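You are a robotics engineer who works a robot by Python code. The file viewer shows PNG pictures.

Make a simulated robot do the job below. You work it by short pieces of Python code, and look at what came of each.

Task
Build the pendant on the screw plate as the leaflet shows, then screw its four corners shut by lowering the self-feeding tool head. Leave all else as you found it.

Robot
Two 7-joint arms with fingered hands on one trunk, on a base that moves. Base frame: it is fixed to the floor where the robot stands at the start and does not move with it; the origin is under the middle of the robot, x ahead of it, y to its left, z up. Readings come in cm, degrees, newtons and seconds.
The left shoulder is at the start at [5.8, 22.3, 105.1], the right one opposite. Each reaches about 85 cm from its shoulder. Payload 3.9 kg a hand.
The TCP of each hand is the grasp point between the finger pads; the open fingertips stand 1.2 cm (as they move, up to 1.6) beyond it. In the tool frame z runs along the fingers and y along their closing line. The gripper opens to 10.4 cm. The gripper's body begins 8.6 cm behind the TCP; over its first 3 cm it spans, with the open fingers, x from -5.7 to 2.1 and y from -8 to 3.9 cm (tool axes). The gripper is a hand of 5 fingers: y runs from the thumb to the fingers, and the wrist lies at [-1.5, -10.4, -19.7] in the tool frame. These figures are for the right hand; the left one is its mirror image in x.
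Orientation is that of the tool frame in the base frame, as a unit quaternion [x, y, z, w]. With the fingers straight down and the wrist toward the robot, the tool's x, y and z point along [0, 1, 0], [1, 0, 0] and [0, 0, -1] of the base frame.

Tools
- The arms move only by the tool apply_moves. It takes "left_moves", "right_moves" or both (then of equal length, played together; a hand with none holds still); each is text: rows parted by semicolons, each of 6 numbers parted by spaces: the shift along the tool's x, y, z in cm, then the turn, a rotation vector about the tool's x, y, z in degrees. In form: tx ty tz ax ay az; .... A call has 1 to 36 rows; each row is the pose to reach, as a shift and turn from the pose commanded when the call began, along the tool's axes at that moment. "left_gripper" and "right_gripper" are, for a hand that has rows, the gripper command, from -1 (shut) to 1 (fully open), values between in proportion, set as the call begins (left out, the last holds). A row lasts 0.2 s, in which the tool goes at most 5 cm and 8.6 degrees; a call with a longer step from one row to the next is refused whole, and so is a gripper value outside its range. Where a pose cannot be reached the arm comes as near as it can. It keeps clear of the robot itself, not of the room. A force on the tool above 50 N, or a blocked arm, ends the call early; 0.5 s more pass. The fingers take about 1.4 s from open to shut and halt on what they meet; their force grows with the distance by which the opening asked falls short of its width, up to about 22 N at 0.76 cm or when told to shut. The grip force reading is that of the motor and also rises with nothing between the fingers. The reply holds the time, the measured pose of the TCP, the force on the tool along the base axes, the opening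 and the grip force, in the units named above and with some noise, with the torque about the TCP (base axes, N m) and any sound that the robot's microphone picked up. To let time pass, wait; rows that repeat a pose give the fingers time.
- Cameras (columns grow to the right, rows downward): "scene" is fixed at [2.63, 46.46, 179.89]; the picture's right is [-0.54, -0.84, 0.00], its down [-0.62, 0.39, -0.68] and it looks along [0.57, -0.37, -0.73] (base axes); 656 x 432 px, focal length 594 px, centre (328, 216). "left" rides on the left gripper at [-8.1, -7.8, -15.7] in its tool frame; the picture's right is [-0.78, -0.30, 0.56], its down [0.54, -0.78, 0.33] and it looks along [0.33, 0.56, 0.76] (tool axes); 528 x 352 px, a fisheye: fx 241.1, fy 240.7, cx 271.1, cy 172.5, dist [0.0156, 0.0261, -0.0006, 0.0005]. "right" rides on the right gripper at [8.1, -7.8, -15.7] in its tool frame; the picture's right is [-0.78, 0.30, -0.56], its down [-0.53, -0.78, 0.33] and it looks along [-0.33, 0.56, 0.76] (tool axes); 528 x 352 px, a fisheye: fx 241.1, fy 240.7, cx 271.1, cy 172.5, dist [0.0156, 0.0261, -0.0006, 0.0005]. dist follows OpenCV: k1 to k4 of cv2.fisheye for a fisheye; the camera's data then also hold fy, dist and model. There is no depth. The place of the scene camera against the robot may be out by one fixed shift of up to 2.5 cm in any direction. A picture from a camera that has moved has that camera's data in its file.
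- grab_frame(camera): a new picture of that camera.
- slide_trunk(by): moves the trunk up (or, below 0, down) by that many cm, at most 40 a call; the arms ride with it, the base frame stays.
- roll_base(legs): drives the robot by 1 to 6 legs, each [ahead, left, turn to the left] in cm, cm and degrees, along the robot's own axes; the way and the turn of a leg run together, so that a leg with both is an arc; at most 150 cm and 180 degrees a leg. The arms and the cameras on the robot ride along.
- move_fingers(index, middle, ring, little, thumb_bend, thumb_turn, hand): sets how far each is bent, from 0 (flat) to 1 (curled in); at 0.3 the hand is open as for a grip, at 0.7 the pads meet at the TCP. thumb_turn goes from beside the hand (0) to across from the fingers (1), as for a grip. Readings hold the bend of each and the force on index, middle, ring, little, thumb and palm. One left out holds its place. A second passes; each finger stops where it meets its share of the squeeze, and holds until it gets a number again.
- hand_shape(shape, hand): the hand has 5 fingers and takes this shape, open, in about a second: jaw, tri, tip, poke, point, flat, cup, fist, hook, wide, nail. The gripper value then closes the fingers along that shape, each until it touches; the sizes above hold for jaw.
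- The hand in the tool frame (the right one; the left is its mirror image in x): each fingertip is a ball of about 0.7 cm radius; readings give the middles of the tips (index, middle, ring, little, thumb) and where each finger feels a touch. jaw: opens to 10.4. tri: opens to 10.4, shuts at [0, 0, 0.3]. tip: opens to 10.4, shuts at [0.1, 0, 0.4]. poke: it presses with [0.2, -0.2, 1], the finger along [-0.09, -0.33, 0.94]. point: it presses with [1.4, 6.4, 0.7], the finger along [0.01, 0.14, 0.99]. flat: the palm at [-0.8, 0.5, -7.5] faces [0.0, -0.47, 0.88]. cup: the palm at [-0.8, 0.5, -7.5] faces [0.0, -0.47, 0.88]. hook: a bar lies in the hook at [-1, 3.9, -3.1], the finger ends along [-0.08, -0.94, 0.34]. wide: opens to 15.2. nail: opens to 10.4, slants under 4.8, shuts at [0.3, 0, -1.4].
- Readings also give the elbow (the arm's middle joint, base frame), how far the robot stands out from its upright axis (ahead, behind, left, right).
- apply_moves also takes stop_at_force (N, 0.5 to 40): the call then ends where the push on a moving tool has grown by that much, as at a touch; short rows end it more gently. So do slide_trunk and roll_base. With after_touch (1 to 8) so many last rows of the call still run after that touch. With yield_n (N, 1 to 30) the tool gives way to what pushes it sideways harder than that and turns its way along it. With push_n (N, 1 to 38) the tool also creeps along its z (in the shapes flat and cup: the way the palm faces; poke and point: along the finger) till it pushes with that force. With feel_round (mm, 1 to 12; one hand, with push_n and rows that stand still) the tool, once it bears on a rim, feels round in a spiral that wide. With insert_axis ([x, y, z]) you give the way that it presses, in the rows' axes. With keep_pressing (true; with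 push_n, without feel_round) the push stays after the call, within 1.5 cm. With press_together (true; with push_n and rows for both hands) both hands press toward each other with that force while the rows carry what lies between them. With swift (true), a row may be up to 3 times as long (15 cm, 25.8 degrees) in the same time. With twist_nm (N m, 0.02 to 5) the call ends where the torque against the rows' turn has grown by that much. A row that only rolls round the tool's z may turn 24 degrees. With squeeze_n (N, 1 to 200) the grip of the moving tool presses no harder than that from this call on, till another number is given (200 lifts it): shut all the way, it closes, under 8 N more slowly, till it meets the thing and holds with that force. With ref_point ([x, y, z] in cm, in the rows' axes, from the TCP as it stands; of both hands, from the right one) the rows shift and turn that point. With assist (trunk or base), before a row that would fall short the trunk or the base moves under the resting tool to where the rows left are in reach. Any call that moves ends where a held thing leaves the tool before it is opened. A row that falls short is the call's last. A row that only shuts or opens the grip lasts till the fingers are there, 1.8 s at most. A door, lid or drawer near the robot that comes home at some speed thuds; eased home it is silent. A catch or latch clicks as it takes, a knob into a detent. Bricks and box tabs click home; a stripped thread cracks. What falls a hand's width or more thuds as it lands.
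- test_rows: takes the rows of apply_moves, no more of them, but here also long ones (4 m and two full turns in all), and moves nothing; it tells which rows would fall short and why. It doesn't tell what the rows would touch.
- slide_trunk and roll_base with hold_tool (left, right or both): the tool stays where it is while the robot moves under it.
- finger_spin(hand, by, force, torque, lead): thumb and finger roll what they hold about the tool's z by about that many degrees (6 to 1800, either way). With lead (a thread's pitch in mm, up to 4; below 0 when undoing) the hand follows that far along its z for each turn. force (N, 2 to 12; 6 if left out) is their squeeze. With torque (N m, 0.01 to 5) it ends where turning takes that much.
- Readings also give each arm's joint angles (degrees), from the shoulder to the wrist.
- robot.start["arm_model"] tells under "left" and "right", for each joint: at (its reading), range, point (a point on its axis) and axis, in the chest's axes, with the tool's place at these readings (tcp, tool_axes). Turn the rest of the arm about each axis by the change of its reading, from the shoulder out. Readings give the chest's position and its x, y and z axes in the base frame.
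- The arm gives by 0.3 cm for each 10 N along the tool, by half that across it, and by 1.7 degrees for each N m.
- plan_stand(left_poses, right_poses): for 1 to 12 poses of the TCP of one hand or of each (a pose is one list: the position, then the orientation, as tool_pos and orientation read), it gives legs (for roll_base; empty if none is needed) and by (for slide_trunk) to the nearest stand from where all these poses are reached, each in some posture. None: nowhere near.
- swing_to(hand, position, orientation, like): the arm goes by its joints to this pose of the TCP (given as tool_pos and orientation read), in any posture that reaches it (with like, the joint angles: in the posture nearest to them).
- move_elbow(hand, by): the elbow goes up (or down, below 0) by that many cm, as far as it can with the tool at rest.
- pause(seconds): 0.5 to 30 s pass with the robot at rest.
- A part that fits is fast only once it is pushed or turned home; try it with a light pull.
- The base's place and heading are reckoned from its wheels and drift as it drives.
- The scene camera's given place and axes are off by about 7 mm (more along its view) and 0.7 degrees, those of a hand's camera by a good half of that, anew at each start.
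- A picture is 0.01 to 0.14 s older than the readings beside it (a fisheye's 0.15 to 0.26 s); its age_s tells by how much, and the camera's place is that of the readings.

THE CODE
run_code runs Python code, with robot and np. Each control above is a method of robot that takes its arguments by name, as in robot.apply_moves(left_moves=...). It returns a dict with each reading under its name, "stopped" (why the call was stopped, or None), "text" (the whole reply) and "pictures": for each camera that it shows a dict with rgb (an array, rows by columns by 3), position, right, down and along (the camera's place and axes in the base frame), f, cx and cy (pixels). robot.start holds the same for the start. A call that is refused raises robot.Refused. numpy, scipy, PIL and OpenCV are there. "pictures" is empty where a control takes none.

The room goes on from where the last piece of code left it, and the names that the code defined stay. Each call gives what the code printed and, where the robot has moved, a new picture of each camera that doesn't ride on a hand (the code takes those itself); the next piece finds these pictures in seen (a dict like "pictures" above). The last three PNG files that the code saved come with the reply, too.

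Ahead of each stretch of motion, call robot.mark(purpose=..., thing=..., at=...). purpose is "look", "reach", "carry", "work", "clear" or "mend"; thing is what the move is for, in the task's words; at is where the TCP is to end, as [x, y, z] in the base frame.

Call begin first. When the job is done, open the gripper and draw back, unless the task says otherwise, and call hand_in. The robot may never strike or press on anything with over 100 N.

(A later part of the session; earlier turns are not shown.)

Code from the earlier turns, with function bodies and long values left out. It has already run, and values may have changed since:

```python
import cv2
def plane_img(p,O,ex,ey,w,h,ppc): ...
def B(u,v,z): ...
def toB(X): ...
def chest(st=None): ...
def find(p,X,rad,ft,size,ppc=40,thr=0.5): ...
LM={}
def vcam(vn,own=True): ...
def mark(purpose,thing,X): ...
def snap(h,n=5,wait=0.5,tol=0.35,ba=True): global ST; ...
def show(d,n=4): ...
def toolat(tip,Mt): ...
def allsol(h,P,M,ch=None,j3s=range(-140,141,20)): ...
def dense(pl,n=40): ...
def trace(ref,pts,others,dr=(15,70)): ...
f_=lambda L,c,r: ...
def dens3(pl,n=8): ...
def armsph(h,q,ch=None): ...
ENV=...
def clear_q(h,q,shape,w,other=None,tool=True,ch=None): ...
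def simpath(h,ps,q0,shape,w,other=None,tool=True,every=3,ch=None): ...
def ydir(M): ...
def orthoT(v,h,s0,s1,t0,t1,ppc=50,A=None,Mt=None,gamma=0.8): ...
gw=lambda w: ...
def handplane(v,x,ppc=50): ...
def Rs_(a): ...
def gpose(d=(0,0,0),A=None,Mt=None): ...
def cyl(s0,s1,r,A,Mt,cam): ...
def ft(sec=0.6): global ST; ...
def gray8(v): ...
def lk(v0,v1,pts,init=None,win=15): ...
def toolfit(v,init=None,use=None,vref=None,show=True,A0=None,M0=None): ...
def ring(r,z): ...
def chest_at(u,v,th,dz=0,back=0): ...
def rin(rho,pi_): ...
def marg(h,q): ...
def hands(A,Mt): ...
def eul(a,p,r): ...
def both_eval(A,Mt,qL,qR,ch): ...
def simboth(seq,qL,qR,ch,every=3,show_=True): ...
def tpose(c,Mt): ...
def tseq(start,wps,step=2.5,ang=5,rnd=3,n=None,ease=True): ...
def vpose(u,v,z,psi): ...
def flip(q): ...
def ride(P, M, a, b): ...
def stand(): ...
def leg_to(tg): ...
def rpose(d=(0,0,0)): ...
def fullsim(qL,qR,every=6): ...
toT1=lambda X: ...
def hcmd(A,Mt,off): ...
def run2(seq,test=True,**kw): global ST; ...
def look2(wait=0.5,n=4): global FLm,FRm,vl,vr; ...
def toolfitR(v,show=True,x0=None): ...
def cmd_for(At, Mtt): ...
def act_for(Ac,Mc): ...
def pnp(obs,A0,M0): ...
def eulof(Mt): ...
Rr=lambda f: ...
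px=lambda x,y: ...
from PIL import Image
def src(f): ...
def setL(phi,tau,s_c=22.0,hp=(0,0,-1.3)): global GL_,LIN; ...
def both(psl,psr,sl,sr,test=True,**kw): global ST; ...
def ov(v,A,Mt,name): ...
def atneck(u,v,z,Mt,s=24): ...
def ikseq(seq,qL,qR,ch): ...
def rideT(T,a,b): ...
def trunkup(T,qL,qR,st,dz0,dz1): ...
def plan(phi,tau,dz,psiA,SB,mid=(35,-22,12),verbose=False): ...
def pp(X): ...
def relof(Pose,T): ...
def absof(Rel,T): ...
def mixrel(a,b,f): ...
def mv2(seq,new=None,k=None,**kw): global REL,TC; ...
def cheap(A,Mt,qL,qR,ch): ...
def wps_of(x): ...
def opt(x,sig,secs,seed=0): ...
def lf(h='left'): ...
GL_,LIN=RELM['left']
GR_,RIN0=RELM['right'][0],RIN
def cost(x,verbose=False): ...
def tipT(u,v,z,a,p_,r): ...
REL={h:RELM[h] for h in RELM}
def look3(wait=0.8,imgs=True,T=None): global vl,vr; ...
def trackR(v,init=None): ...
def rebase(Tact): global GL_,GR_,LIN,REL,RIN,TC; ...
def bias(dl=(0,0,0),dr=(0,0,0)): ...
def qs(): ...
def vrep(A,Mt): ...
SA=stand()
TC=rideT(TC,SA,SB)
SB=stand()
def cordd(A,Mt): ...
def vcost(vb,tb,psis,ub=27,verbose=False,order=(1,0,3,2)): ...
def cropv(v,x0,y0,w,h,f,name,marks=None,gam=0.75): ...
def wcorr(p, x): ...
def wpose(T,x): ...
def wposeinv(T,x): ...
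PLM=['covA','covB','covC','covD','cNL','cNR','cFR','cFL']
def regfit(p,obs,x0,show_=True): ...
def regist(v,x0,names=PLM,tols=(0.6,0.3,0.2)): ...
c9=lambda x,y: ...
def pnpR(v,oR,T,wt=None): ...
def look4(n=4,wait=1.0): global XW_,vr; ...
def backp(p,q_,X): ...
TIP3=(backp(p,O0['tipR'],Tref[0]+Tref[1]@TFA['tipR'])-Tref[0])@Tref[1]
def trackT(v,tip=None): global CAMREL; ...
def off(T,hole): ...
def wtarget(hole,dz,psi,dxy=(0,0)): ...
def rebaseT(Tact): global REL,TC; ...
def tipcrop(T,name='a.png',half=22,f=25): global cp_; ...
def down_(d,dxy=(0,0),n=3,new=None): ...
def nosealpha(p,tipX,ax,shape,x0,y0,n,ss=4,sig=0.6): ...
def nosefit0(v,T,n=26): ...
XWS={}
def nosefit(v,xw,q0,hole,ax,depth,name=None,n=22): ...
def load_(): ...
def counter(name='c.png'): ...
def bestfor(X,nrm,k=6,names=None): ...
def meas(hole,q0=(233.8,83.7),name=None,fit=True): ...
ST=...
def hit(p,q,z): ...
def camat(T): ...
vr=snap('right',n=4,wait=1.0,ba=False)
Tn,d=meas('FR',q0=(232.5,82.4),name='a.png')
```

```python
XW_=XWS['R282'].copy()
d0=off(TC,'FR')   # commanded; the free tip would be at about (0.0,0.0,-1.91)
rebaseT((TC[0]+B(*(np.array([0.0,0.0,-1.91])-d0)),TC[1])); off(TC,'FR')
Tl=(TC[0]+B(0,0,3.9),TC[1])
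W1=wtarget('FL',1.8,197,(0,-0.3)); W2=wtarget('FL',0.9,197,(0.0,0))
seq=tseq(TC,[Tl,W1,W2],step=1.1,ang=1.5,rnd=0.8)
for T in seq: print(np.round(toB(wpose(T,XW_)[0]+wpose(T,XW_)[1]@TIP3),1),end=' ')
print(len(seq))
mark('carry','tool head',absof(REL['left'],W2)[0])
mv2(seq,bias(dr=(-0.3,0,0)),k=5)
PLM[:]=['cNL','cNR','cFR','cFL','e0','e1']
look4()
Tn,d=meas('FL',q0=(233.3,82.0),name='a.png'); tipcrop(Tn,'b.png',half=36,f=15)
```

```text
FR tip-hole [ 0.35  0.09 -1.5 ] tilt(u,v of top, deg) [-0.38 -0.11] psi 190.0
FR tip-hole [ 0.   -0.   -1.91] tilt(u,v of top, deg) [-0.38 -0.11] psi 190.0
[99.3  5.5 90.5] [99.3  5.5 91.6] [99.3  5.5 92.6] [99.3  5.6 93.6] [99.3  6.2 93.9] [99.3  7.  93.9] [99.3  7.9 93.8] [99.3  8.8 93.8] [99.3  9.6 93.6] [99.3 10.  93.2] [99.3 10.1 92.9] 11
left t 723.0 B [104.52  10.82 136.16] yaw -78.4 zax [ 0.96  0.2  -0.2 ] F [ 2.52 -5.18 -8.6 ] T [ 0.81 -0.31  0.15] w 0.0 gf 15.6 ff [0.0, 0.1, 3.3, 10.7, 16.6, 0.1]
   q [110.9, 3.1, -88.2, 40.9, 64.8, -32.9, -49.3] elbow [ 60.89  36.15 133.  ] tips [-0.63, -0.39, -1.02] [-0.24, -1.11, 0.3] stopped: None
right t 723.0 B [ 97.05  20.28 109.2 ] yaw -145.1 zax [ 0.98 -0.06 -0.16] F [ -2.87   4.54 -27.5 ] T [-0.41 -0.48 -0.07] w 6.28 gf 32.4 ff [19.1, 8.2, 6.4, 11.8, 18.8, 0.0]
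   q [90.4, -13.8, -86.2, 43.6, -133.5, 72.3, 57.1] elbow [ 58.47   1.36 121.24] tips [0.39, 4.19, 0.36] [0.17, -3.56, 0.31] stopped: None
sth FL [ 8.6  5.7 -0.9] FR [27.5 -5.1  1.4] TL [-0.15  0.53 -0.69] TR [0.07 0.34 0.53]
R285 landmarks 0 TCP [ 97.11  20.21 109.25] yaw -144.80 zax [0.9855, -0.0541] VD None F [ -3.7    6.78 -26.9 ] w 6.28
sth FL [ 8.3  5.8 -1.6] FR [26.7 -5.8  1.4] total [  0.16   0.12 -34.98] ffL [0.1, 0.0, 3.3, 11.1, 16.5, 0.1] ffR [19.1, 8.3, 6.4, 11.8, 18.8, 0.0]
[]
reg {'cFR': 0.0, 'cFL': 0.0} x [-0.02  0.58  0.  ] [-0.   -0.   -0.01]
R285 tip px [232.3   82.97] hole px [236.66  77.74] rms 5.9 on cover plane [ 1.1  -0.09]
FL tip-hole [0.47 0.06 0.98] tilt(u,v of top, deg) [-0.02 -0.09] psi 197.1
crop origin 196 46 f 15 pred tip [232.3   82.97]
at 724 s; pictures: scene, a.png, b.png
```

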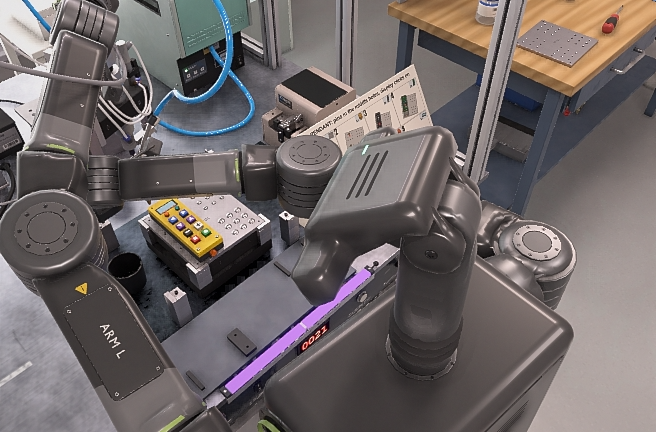

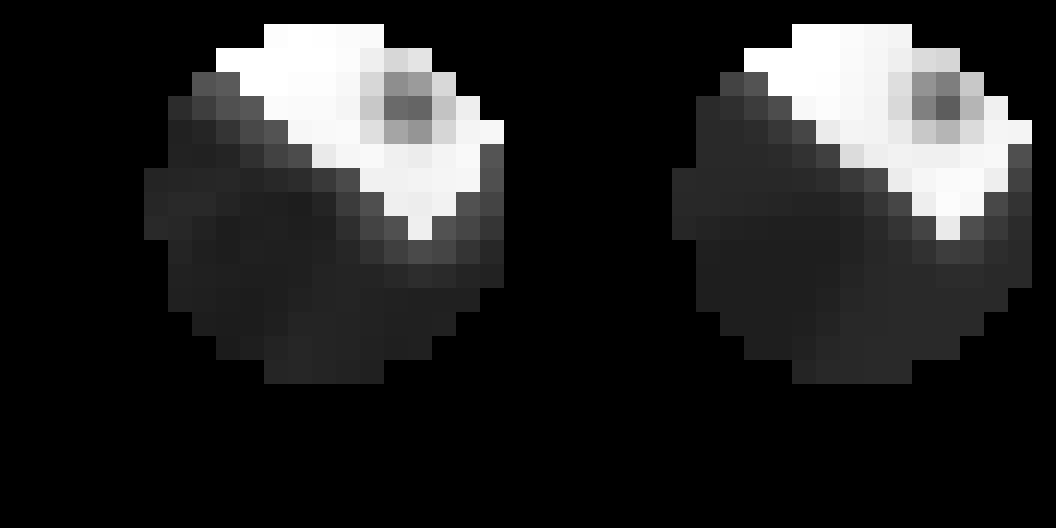

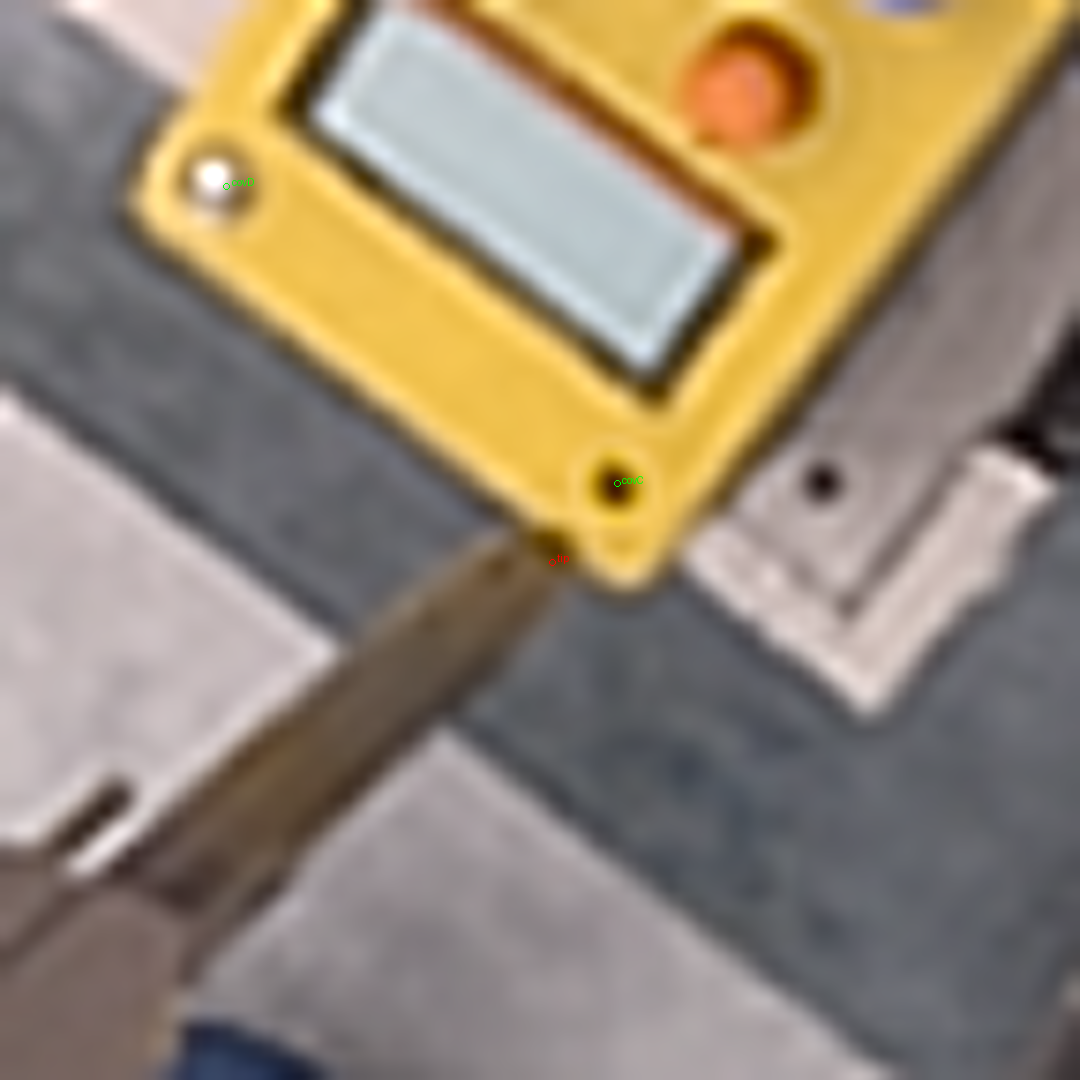

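```python
pw=wcorr(vcam(vr),XW_); l=LM['covC']; f=find(pw,l['X'],l['rad']*1.15,l['ft'],l['size']*1.15); print('hole dark centre - LM',toB(f[1]-l['X']))
DC=f[1]-l['X']
def covimg(v,xw): 
    a=plane_img(wcorr(vcam(v),xw),B(99.0,10.9,91.96),B(0,-1,0),B(-1,0,0),6.2,7.0,20); return a
REFC=covimg(vr,XW_)
def covshift(v,xw):
    a=covimg(v,xw); g=lambda im:cv2.GaussianBlur(im.astype(np.float32).mean(2),(0,0),1.0)
    W=np.eye(2,3,dtype=np.float32); cc,W=cv2.findTransformECC(g(REFC),g(a),W,cv2.MOTION_TRANSLATION,(3,100,1e-6),None,1)
    s=B(-W[1,2]/20,-W[0,2]/20,0); print('cover shift',toB(s),'cc',round(cc,3)); return s
for v in ('R281','R282','R283'): covshift(v,XWS[v])
Image.fromarray(np.hstack([REFC,covimg('R282',XWS['R282'])]).astype(np.uint8)).resize((992,560)).save('a.png')
for q in [(232.0,82.3),(232.3,82.97),(232.3,82.0)]:
    X=hit(pw,q,91.97); print(q,toB(X-l['X'])); meas('FL',q0=q,fit=False)
print(toB(pw['position']-l['X']))
cropv(vr,222,72,22,22,45,'b.png',{'a':((232.0,82.3),(255,0,0))})
```

```text
hole dark centre - LM [ 0.04 -0.    0.  ]
cover shift [-0.03  0.    0.  ] cc 0.966
cover shift [-0.03  0.02  0.  ] cc 0.957
cover shift [-0.02  0.03  0.  ] cc 0.953
(232.0, 82.3) [ 1.03 -0.17  0.  ]
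FL tip-hole [ 0.42 -0.02  0.96] tilt(u,v of top, deg) [-0.02 -0.09] psi 197.1
(232.3, 82.97) [ 1.09 -0.08  0.  ]
FL tip-hole [0.47 0.06 0.98] tilt(u,v of top, deg) [-0.02 -0.09] psi 197.1
(232.3, 82.0) [ 0.97 -0.16  0.  ]
FL tip-hole [ 0.38 -0.02  0.93] tilt(u,v of top, deg) [-0.02 -0.09] psi 197.1
[-17.1    4.24  28.42]
at 724 s; pictures: a.png, b.png
```

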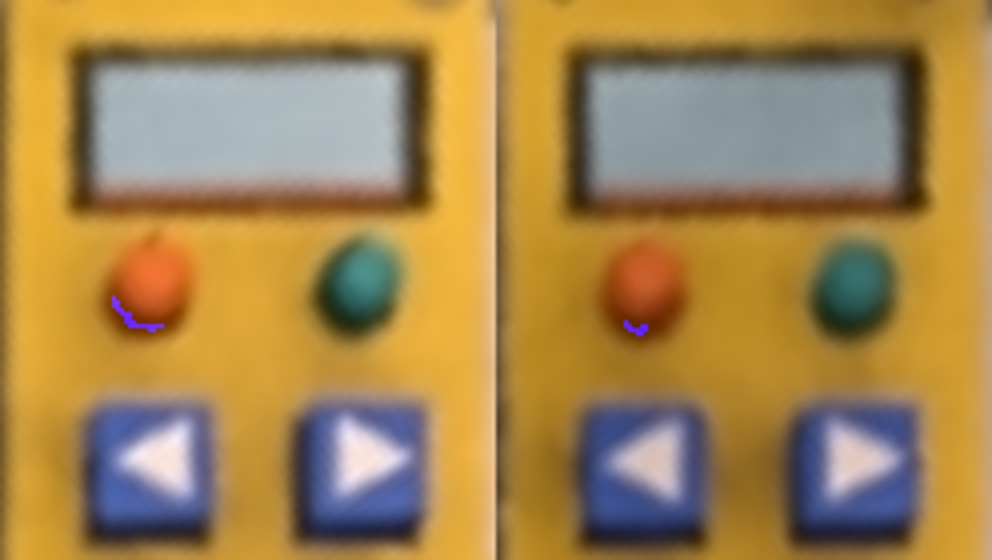

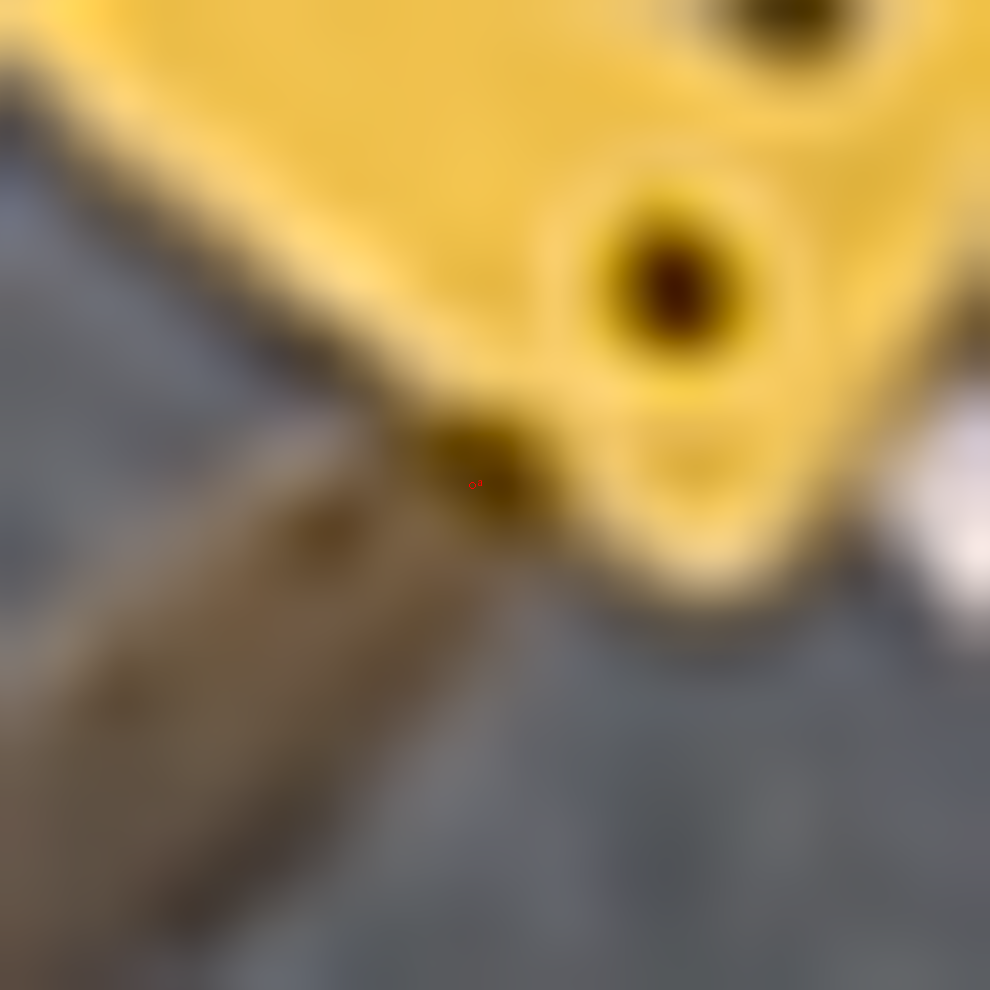

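```python
down_(0.72,(-0.33,0.0),n=4)
look4()
s=covshift(vr,XW_); XW_=XW_.copy(); XW_[:3]-=s; covshift(vr,XW_)
Tn,d=meas('FL',q0=(232.8,82.0),name='a.png'); tipcrop(Tn,'b.png')
```

```text
left t 725.2 B [104.28  10.91 135.21] yaw -78.4 zax [ 0.96  0.2  -0.2 ] F [ 2.07 -4.46 -9.  ] T [ 0.82 -0.3   0.22] w 0.0 gf 15.2 ff [0.1, 0.0, 3.4, 11.0, 16.3, 0.0]
   q [110.5, 4.2, -88.9, 43.5, 62.5, -33.0, -46.2] elbow [ 61.07  36.62 132.8 ] tips [-0.63, -0.39, -1.02] [-0.24, -1.11, 0.3] stopped: None
right t 725.2 B [ 96.62  20.24 108.5 ] yaw -145.4 zax [ 0.98 -0.05 -0.16] F [ -2.19   5.31 -25.9 ] T [-0.48 -0.44 -0.1 ] w 6.28 gf 31.6 ff [18.8, 8.3, 6.4, 11.9, 18.7, 0.0]
   q [89.7, -13.0, -86.6, 45.5, -134.0, 72.6, 58.4] elbow [ 58.4    0.74 121.37] tips [0.39, 4.19, 0.36] [0.17, -3.56, 0.31] stopped: None
sth FL [ 9.   4.9 -0.7] FR [25.9 -5.7  0.5] TL [-0.22  0.53 -0.7 ] TR [0.1  0.28 0.58]
R286 landmarks 0 TCP [ 96.7   20.22 108.55] yaw -145.42 zax [0.9851, -0.0538] VD None F [ -3.04   5.61 -26.5 ] w 6.28
sth FL [ 8.7  5.1 -1.5] FR [26.3 -5.9  1.2] total [ -0.11   0.88 -35.08] ffL [0.1, 0.0, 3.3, 10.9, 16.2, 0.0] ffR [18.6, 8.1, 6.3, 11.9, 18.7, 0.0]
[]
reg {'cFR': 0.02, 'cFL': 0.06, 'e0': 0.08, 'e1': 0.14} x [-0.01  0.46 -0.04] [0.03 0.05 0.06]
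cover shift [-0.01 -0.03  0.  ] cc 0.982
cover shift [0. 0. 0.] cc 0.984
R286 tip px [232.92  81.95] hole px [233.02  82.07] rms 7.5 on cover plane [ 0.01 -0.02]
FL tip-hole [-0.09 -0.    0.13] tilt(u,v of top, deg) [ 0.15 -0.21] psi 197.2
crop origin 210 59 f 25 pred tip [232.92  81.95]
at 726 s; pictures: scene, a.png, b.png
```

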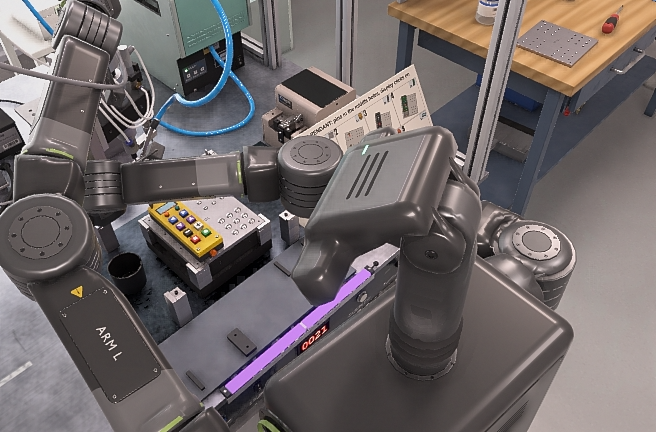

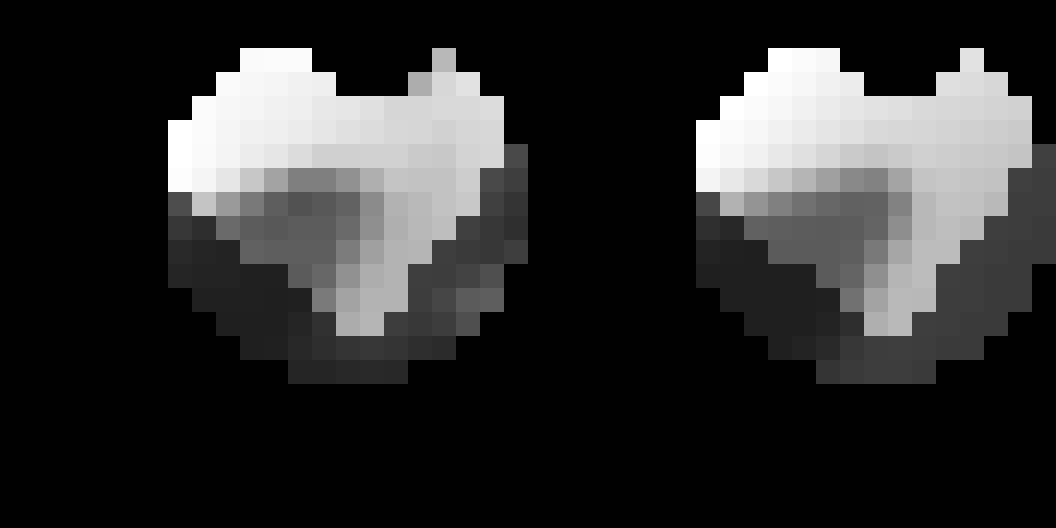

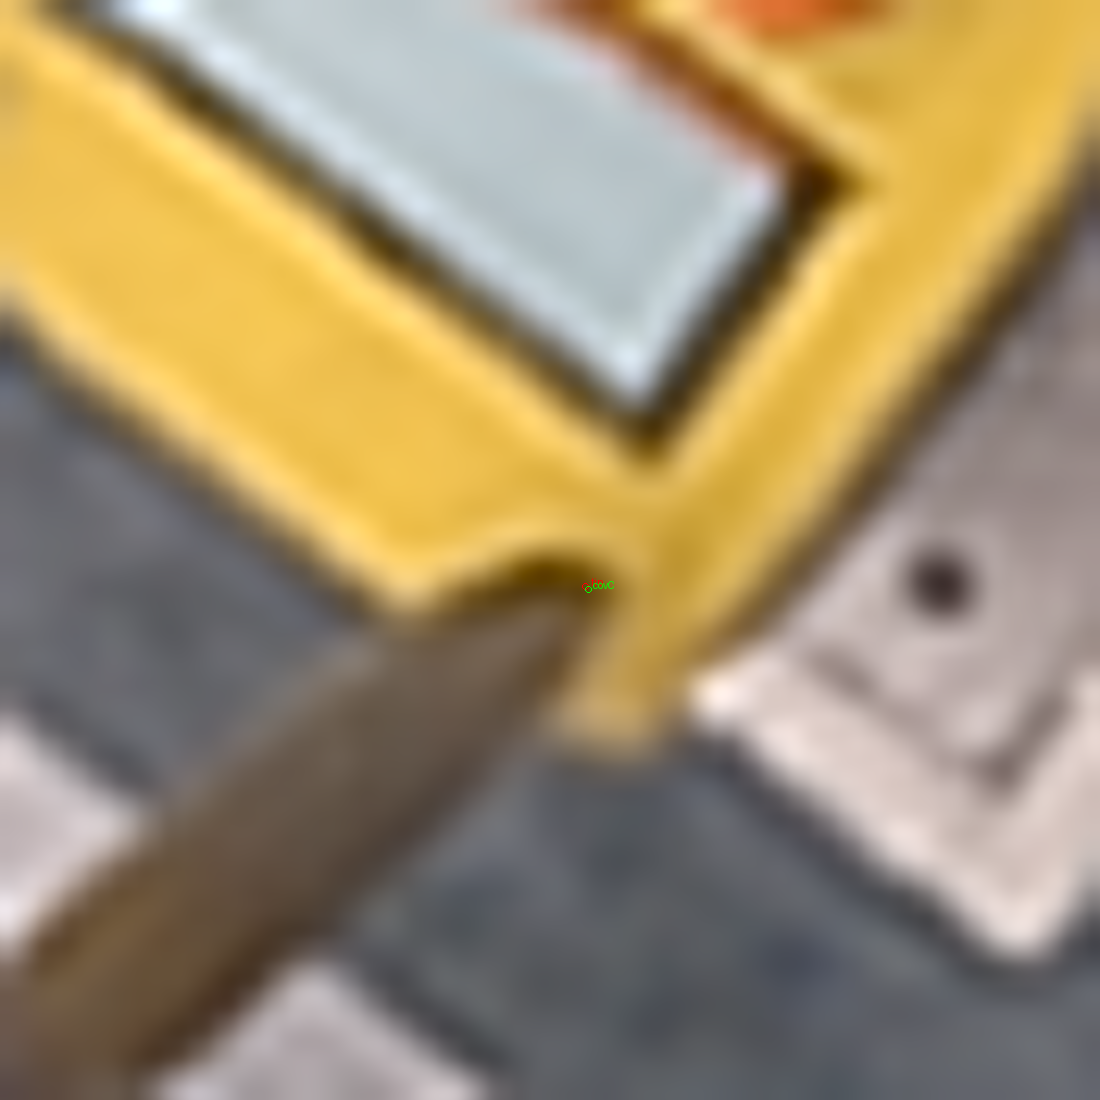

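```python
seq=[(TC[0]+B(*d_),TC[1]) for d_ in [(0.12,-0.02,-0.08),(0.15,-0.03,-0.2),(0.15,-0.03,-0.4),(0.15,-0.03,-0.58)]]
mark('work','tool head',absof(REL['left'],seq[-1])[0]); mv2(seq)
look4()
s=covshift(vr,XW_); XW_=XW_.copy(); XW_[:3]-=s
Tn,d=meas('FL',q0=(232.5,82.4),name='a.png'); tipcrop(Tn,'b.png')
```

```text
left t 727.5 B [104.33  10.79 134.88] yaw -78.4 zax [ 0.96  0.2  -0.2 ] F [ 2.85 -3.72 -6.5 ] T [ 0.69 -0.22  0.15] w 0.0 gf 14.8 ff [0.1, 0.1, 3.1, 10.2, 16.3, 0.0]
   q [110.0, 4.4, -88.9, 43.8, 61.8, -32.6, -45.7] elbow [ 61.06  36.59 132.86] tips [-0.63, -0.39, -1.02] [-0.24, -1.11, 0.3] stopped: None
right t 727.5 B [ 96.76  20.36 107.94] yaw -145.0 zax [ 0.99 -0.05 -0.16] F [ -2.11   4.27 -22.9 ] T [-0.48 -0.44 -0.09] w 6.28 gf 31.1 ff [17.4, 7.7, 6.0, 11.6, 19.5, 0.0]
   q [89.2, -13.3, -86.9, 44.6, -134.3, 71.8, 58.2] elbow [ 58.44   1.18 121.15] tips [0.39, 4.19, 0.36] [0.17, -3.56, 0.31] stopped: None
sth FL [ 6.5  4.4 -1.7] FR [22.9 -4.7  0.7] TL [-0.15  0.41 -0.6 ] TR [0.09 0.28 0.58]
R287 landmarks 0 TCP [ 96.91  20.26 107.93] yaw -144.72 zax [0.9856, -0.0523] VD None F [ -2.4    5.26 -23.1 ] w 6.28
sth FL [ 6.2  4.5 -1.2] FR [23.4 -4.9  1.3] total [ -0.29   0.37 -29.54] ffL [0.0, 0.0, 3.1, 10.5, 16.6, 0.0] ffR [17.4, 7.8, 6.1, 11.6, 19.5, 0.0]
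[]
reg {'cFR': 0.01, 'cFL': 0.15, 'e0': 0.11, 'e1': 0.25} x [-0.08  0.49  0.1 ] [ 0.1  -0.06 -0.  ]
cover shift [-0.   -0.03  0.  ] cc 0.985
R287 tip px [231.97  82.14] hole px [232.03  82.1 ] rms 8.4 on cover plane [ 0.02 -0.01]
FL tip-hole [ 0.17 -0.04 -0.24] tilt(u,v of top, deg) [-0.09 -0.18] psi 197.2
crop origin 209 60 f 25 pred tip [231.97  82.14]
at 729 s; pictures: scene, a.png, b.png
```

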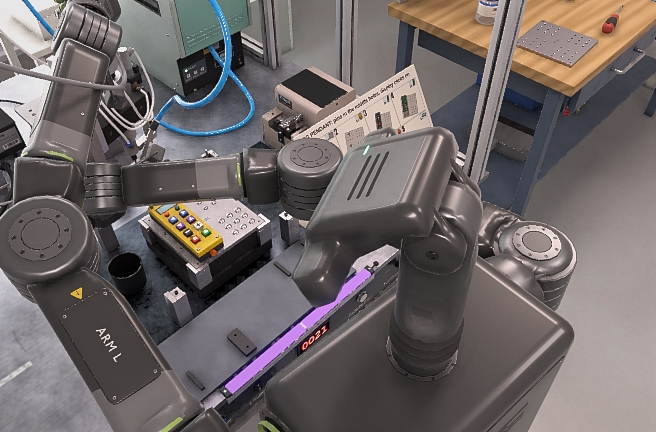

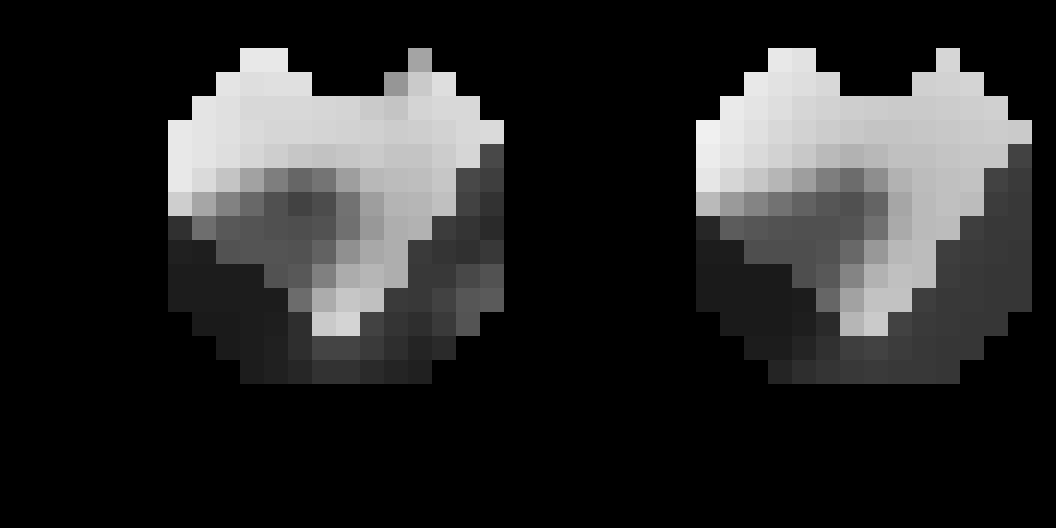

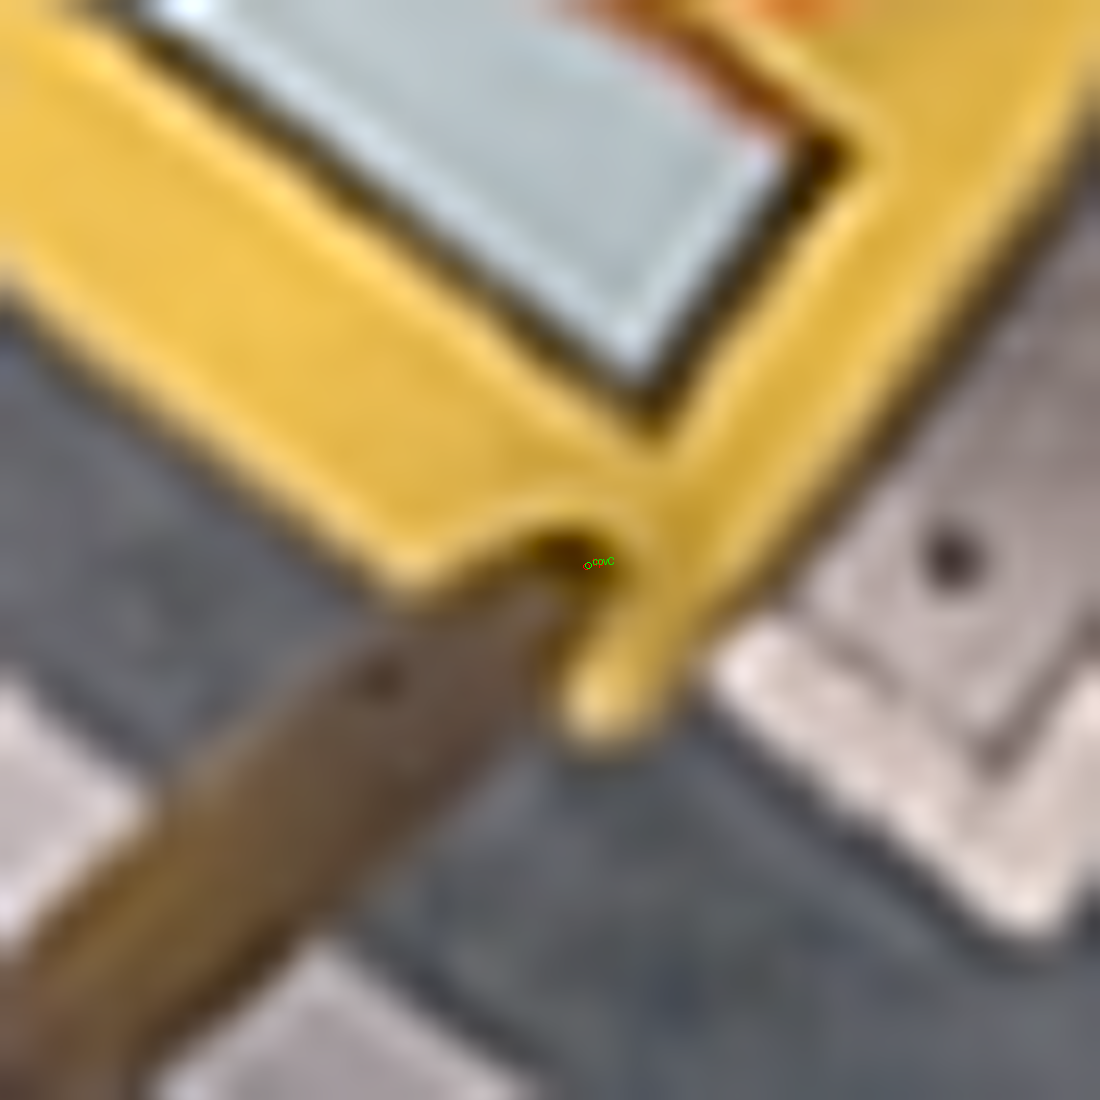

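```python
down_(1.5,(0.0,0.0),n=6,new=bias(dr=(0.3,0,0)))
look4(wait=2.5)
tipcrop(Tn,'b.png'); counter()
```

```text
left t 730.5 B [104.22  11.08 133.45] yaw -78.4 zax [ 0.96  0.2  -0.2 ] F [ 2.23 -2.86 -4.4 ] T [ 0.67 -0.14  0.14] w 0.01 gf 13.9 ff [0.0, 0.1, 3.0, 9.5, 16.8, 0.1]
   q [108.7, 5.6, -89.3, 46.2, 58.9, -32.0, -42.6] elbow [ 61.63  37.4  132.11] tips [-0.63, -0.39, -1.02] [-0.24, -1.11, 0.3] stopped: None
right t 730.5 B [ 96.75  20.54 106.6 ] yaw -144.3 zax [ 0.99 -0.06 -0.16] F [ -3.55   5.62 -17.9 ] T [-0.48 -0.4  -0.07] w 6.28 gf 30.0 ff [15.5, 6.7, 5.5, 11.2, 21.2, 0.0]
   q [87.8, -13.4, -87.7, 44.1, -135.2, 70.5, 58.9] elbow [ 58.53   1.29 120.4 ] tips [0.39, 4.19, 0.36] [0.17, -3.56, 0.31] stopped: None
sth FL [ 4.4  3.4 -1.3] FR [17.9 -6.4  1.7] TL [-0.14  0.33 -0.6 ] TR [0.07 0.25 0.58]
R288 landmarks 2 TCP [ 96.88  20.36 106.59] yaw -144.27 zax [0.986, -0.0546] VD None F [ -2.81   4.84 -17.9 ] w 6.28
sth FL [ 3.9  3.2 -1.1] FR [17.5 -6.2  1.2] total [ -1.01   2.84 -21.33] ffL [0.0, 0.1, 3.0, 9.4, 16.7, 0.0] ffR [15.4, 6.8, 5.4, 11.0, 21.1, 0.0]
[]
reg {'cFR': 0.02, 'cFL': 0.06, 'e1': 0.05} x [-0.05  0.37  0.01] [-0.04 -0.05  0.21]
crop origin 205 63 f 25 pred tip [227.02  85.4 ]
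bar [151. 186. 172.]
at 733 s; pictures: scene, b.png, c.png
```

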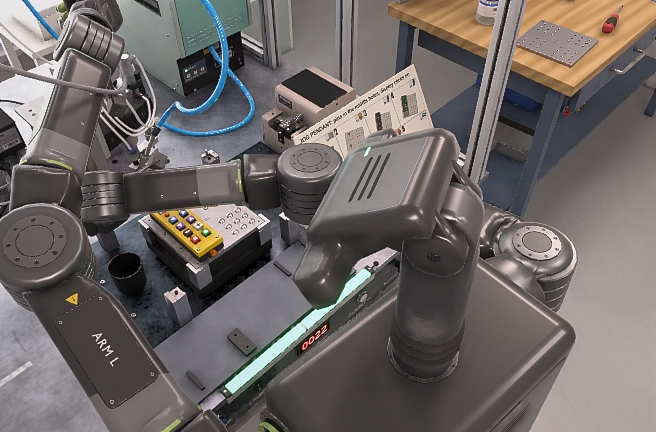

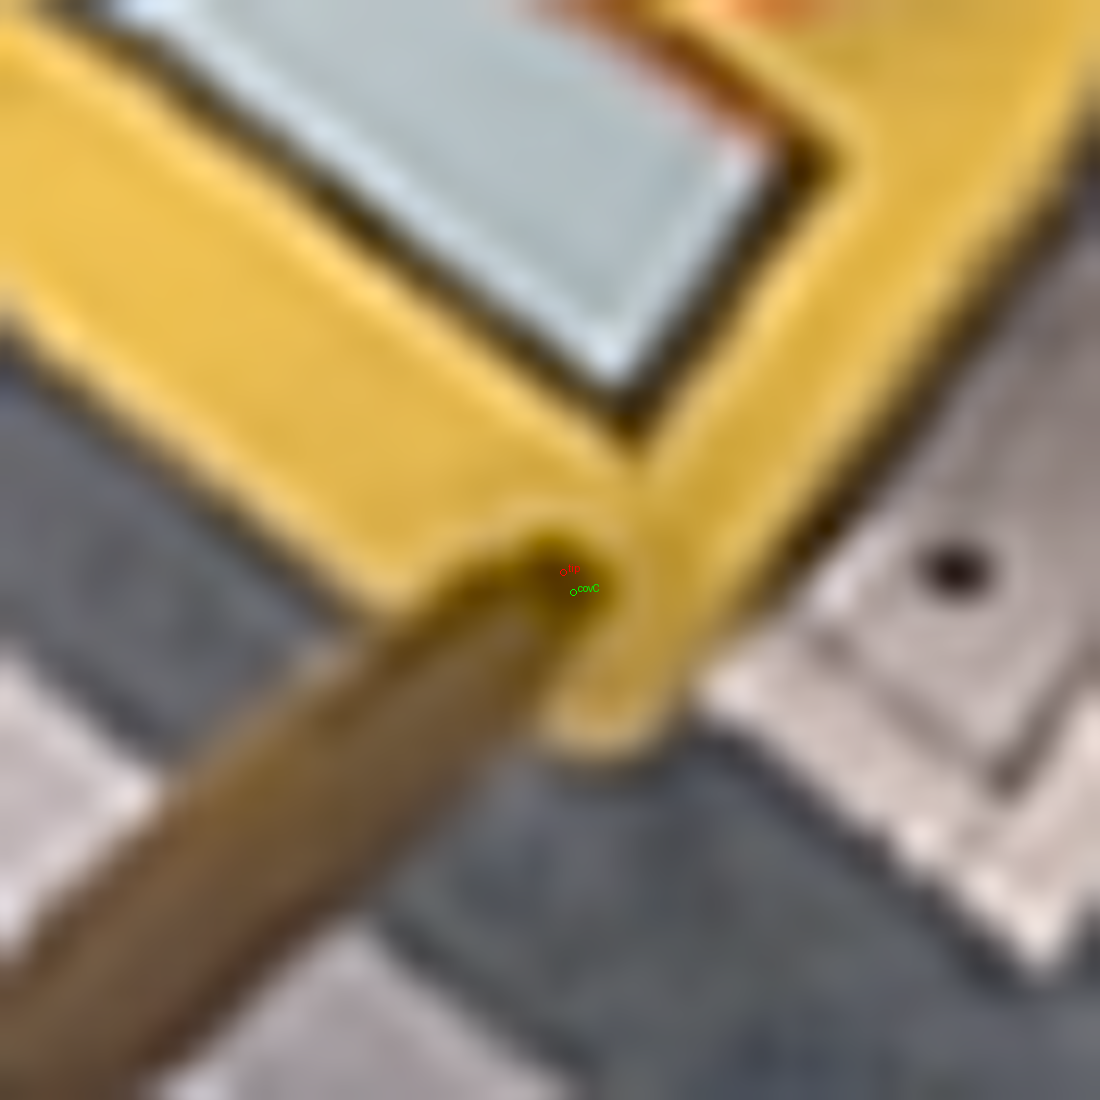

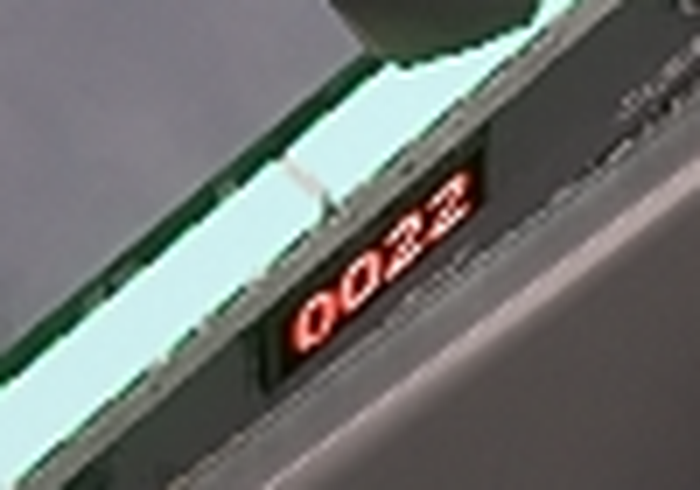

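```python
print('SA',SA,'SB',SB,stand(),'REL',{h:np.round(REL[h][0],2) for h in REL},'GL',np.round(GL_,2),np.round(GR_,2))
print({k:v for k,v in ENV.items()})
ch0=chest(); print(np.round(toB(ch0[0]),1), np.round(toB(chest_at(*SB)[0]),1))
SB=stand(); SA2=(SB[0]-0.36,SB[1]+0.3,SB[2]+40)
WR=[tipT(86,36.5,86.5,-55,76,17),tipT(91.5,31.2,82.8,-38,59,9.5),tipT(92.5,30,82.3,-30.5,31,6.5),tipT(94.5,37.5,82.4,-17,13.5,-4.5),tipT(98.4,47,82.3,-5,7.5,-6),atneck(60.2,51,82.68,eul(-3,0,0))]
for (u,v,z,psi) in [(84.5,3.5,96,215),(84.5,3.5,99,215),(84.5,4,99,210),(85,6,98,212)]:
    Tt=vpose(u,v,z,psi); Tl=(TC[0]+B(0,0,4.5),TC[1])
    s1=tseq(TC,[Tl,Tt],step=2,ang=3)
    qL,qR,mm,me,worst=simboth(s1,*qs(),ch0,show_=False); w1=dict(worst); cd=[]
    for a in range(0,41,10):
        Sx=(SB[0],SB[1],SB[2]+a); Tx=rideT(Tt,SB,Sx); cd.append(round(cordd(*Tx),1))
        _,_,_,_,dd=both_eval(*Tx,qL,qR,chest_at(*Sx))
        for k,x in dd.items(): w1[k]=min(w1[k],x)
    Tx=rideT(Tt,SB,SA2); s2=tseq(Tx,WR,step=3,ang=5)
    qL2,qR2,mm2,me2,w2=simboth(s2,qL,qR,chest_at(*SA2),show_=False)
    print((u,v,z,psi),'cord',cd,'marg',round(mm,1),round(me,1),'| after',toB(Tx[0]+Tx[1]@TIP3),round(mm2,1),round(me2,1))
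    print('   ',{k:round(float(x),1) for k,x in show(w1,7).items()}); print('   ',{k:round(float(x),1) for k,x in show(w2,9).items()})
```

```text
SA (26.639267895985824, 17.091612152336573, 34.900000000000006) SB (27.022335392407903, 16.790017568192695, -5.1) (27.022335392407903, 16.790017568192695, -5.1) REL {'left': array([19.86,  2.22, -5.05]), 'right': array([44.78, -9.21, -0.95])} GL [20.47  0.83 -4.64] [ 46.45 -10.63  -0.51]
{'bench': ((60.7, -60, 0), (160, 66, 80.4)), 'tray': ((63.3, -13.5, 0), (78.2, 37.2, 81.15)), 'wallL': ((61, 59.5, 0), (125, 66, 200)), 'postL': ((78.6, 16.2, 0), (82, 19.8, 89)), 'postR': ((78.6, -12.1, 0), (81.6, -8.8, 89)), 'postFL': ((107, 16, 0), (111, 20, 89)), 'fixt': ((80.5, -6.4, 0), (101.5, 13, 89.3)), 'pend': ((82.5, 4.7, 0), (100.1, 10.8, 92.8)), 'cup': ((91.5, 17.2, 0), (98.5, 24.2, 86.3)), 'feeder': ((128, -55, 0), (160, -12, 125)), 'sensor': ((122, -12, 0), (134, 0, 100)), 'pedestal': ((126, -2, 0), (150, 18, 93)), 'bluecup': ((114, 7, 0), (121, 14, 86.5)), 'postFR': ((107, -12.5, 0), (111, -8, 89.5)), 'psu': ((131, 24, 0), (160, 56, 95)), 'presenter': ((98, -45, 0), (122, -22, 98)), 'wallR': ((60, -60, 0), (110, -53.5, 200)), 'postCL': ((61, 58.2, 0), (64.6, 63, 200))}
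[ 25.   17.2 121.8] [ 24.9  17.  121.9]
(84.5, 3.5, 96, 215) cord [np.float64(75.2), np.float64(70.2), np.float64(65.3), np.float64(60.8), np.float64(56.7)] marg 10.0 0.0 | after [79.34 43.78 95.96] 3.7 0.0
    {'Tpend': -1.4, 'Tfixt': 1.4, 'LR': 4.7, 'TpostCL': 8.0, 'TpostL': 8.2, 'Tcup': 8.5, 'TwallL': 9.3}
    {'Tbench': -0.3, 'Ttray': 0.9, 'TpostCL': 1.0, 'LT': 1.9, 'TwallL': 2.2, 'LR': 4.7, 'TpostL': 5.0, 'Tcup': 5.3, 'Rtray': 8.3}
(84.5, 3.5, 99, 215) cord [np.float64(73.2), np.float64(68.1), np.float64(63.1), np.float64(58.3), np.float64(54.1)] marg 10.0 0.0 | after [79.34 43.78 98.96] 2.8 0.0
    {'Tpend': -1.4, 'Tfixt': 1.4, 'LR': 4.7, 'TpostCL': 8.0, 'Tcup': 8.5, 'TwallL': 9.3, 'TpostFL': 9.8}
    {'Tbench': -0.3, 'Ttray': 0.9, 'TpostCL': 1.0, 'LT': 1.7, 'TwallL': 2.2, 'LR': 4.7, 'TpostL': 5.0, 'Tcup': 5.3, 'Rtray': 8.3}
(84.5, 4, 99, 210) cord [np.float64(71.8), np.float64(66.7), np.float64(61.8), np.float64(57.2), np.float64(53.2)] marg 10.0 0.0 | after [79.02 44.16 98.96] 2.5 0.0
    {'Tpend': -1.4, 'Tfixt': 1.4, 'LR': 4.7, 'TpostCL': 6.3, 'TwallL': 7.6, 'Tcup': 8.5, 'TpostFL': 9.8}
    {'Tbench': -0.3, 'Ttray': 0.9, 'TpostCL': 1.0, 'LT': 1.6, 'TwallL': 2.2, 'LR': 4.7, 'TpostL': 5.0, 'Tcup': 5.3, 'Rtray': 8.3}
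(85, 6, 98, 212) cord [np.float64(71.4), np.float64(66.5), np.float64(61.6), np.float64(57.2), np.float64(53.4)] marg 10.0 0.0 | after [78.12 46.01 97.96] 3.2 0.0
    {'Tpend': -1.4, 'Tfixt': 1.5, 'LR': 4.7, 'TpostCL': 5.0, 'TwallL': 6.3, 'Tcup': 8.5, 'TpostL': 9.7}
    {'Tbench': -0.3, 'Ttray': 0.9, 'TpostCL': 1.0, 'LT': 1.8, 'TwallL': 2.2, 'LR': 4.7, 'TpostL': 5.0, 'Tcup': 5.3, 'Rtray': 8.3}
at 733 s; pictures: none, as the robot has not moved
```

```python
Tt=vpose(84.5,4,97.5,213); Tl=(TC[0]+B(0,0,5.0),TC[1])
seq=tseq(TC,[Tl,Tt],step=1.6,ang=2.2,rnd=1.5); print(len(seq))
for T in seq[:7]: print(np.round(toB(wpose(T,XW_)[0]+wpose(T,XW_)[1]@TIP3),1),end=' ')
mark('carry','tool head',absof(REL['left'],Tt)[0])
mv2(seq,bias(dr=(-0.3,0,0)),k=4)
vr=snap('right',n=3,wait=0.6,ba=False); FL_=np.array(ST['left_mean force']); FR_=np.array(ST['right_mean force'])
print('sth FL',np.round(FL_@TC[1],1),'FR',np.round(FR_@TC[1],1),'total',toB(FL_+FR_),'ffL',ST['left_finger forces'],'ffR',ST['right_finger forces'])
cropv(vr,160,30,160,130,7,'a.png',{})
sp_=robot.grab_frame(camera='scene'); sp_=sp_['pictures']['scene'] if 'pictures' in sp_ else sp_
Image.fromarray(sp_['rgb']).crop((130,180,250,270)).resize((1080,810),Image.LANCZOS).save('b.png')
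```

```text
16
[99.1 10.  90.7] [99.1 10.  92.2] [99.1 10.  93.7] [98.7  9.8 94.8] [97.6  9.4 95.2] [96.3  8.8 95.5] [95.   8.3 95.7] left t 736.7 B [ 89.49   6.16 140.48] yaw -62.3 zax [ 0.86  0.46 -0.2 ] F [ 4.41 -4.07 -5.6 ] T [0.96 0.11 0.26] w 0.01 gf 17.9 ff [0.0, 0.0, 3.7, 13.1, 18.2, 0.0]
   q [124.6, 0.0, -92.9, 66.7, 48.1, -67.1, -10.7] elbow [ 57.09  34.43 139.99] tips [-0.63, -0.39, -1.02] [-0.24, -1.11, 0.3] stopped: None
right t 736.7 B [ 79.49  13.47 113.88] yaw -130.2 zax [ 0.96  0.22 -0.17] F [ -5.46   4.41 -29.7 ] T [-0.2  -0.62 -0.16] w 6.3 gf 33.5 ff [20.7, 8.8, 6.6, 12.1, 18.2, 0.1]
   q [96.4, 19.9, -85.6, 110.3, -126.1, 85.4, 69.0] elbow [ 56.85 -17.62 125.01] tips [0.34, 4.33, 0.32] [0.18, -3.48, 0.33] stopped: None
sth FL [ 5.6  5.8 -1.5] FR [29.7 -6.7  2.2] TL [-0.26  0.43 -0.86] TR [0.16 0.41 0.51]
R289 landmarks 1 TCP [ 79.55  13.41 113.88] yaw -129.94 zax [0.9605, 0.2218] VD None F [ -5.26   3.95 -30.2 ] w 6.3
sth FL [ 4.7  6.5 -1.5] FR [29.9 -6.5  1.9] total [ -0.27  -0.15 -34.68] ffL [0.0, 0.0, 3.6, 13.2, 18.3, 0.0] ffR [21.0, 8.8, 6.7, 12.1, 18.3, 0.0]
at 738 s; pictures: scene, a.png, b.png
```

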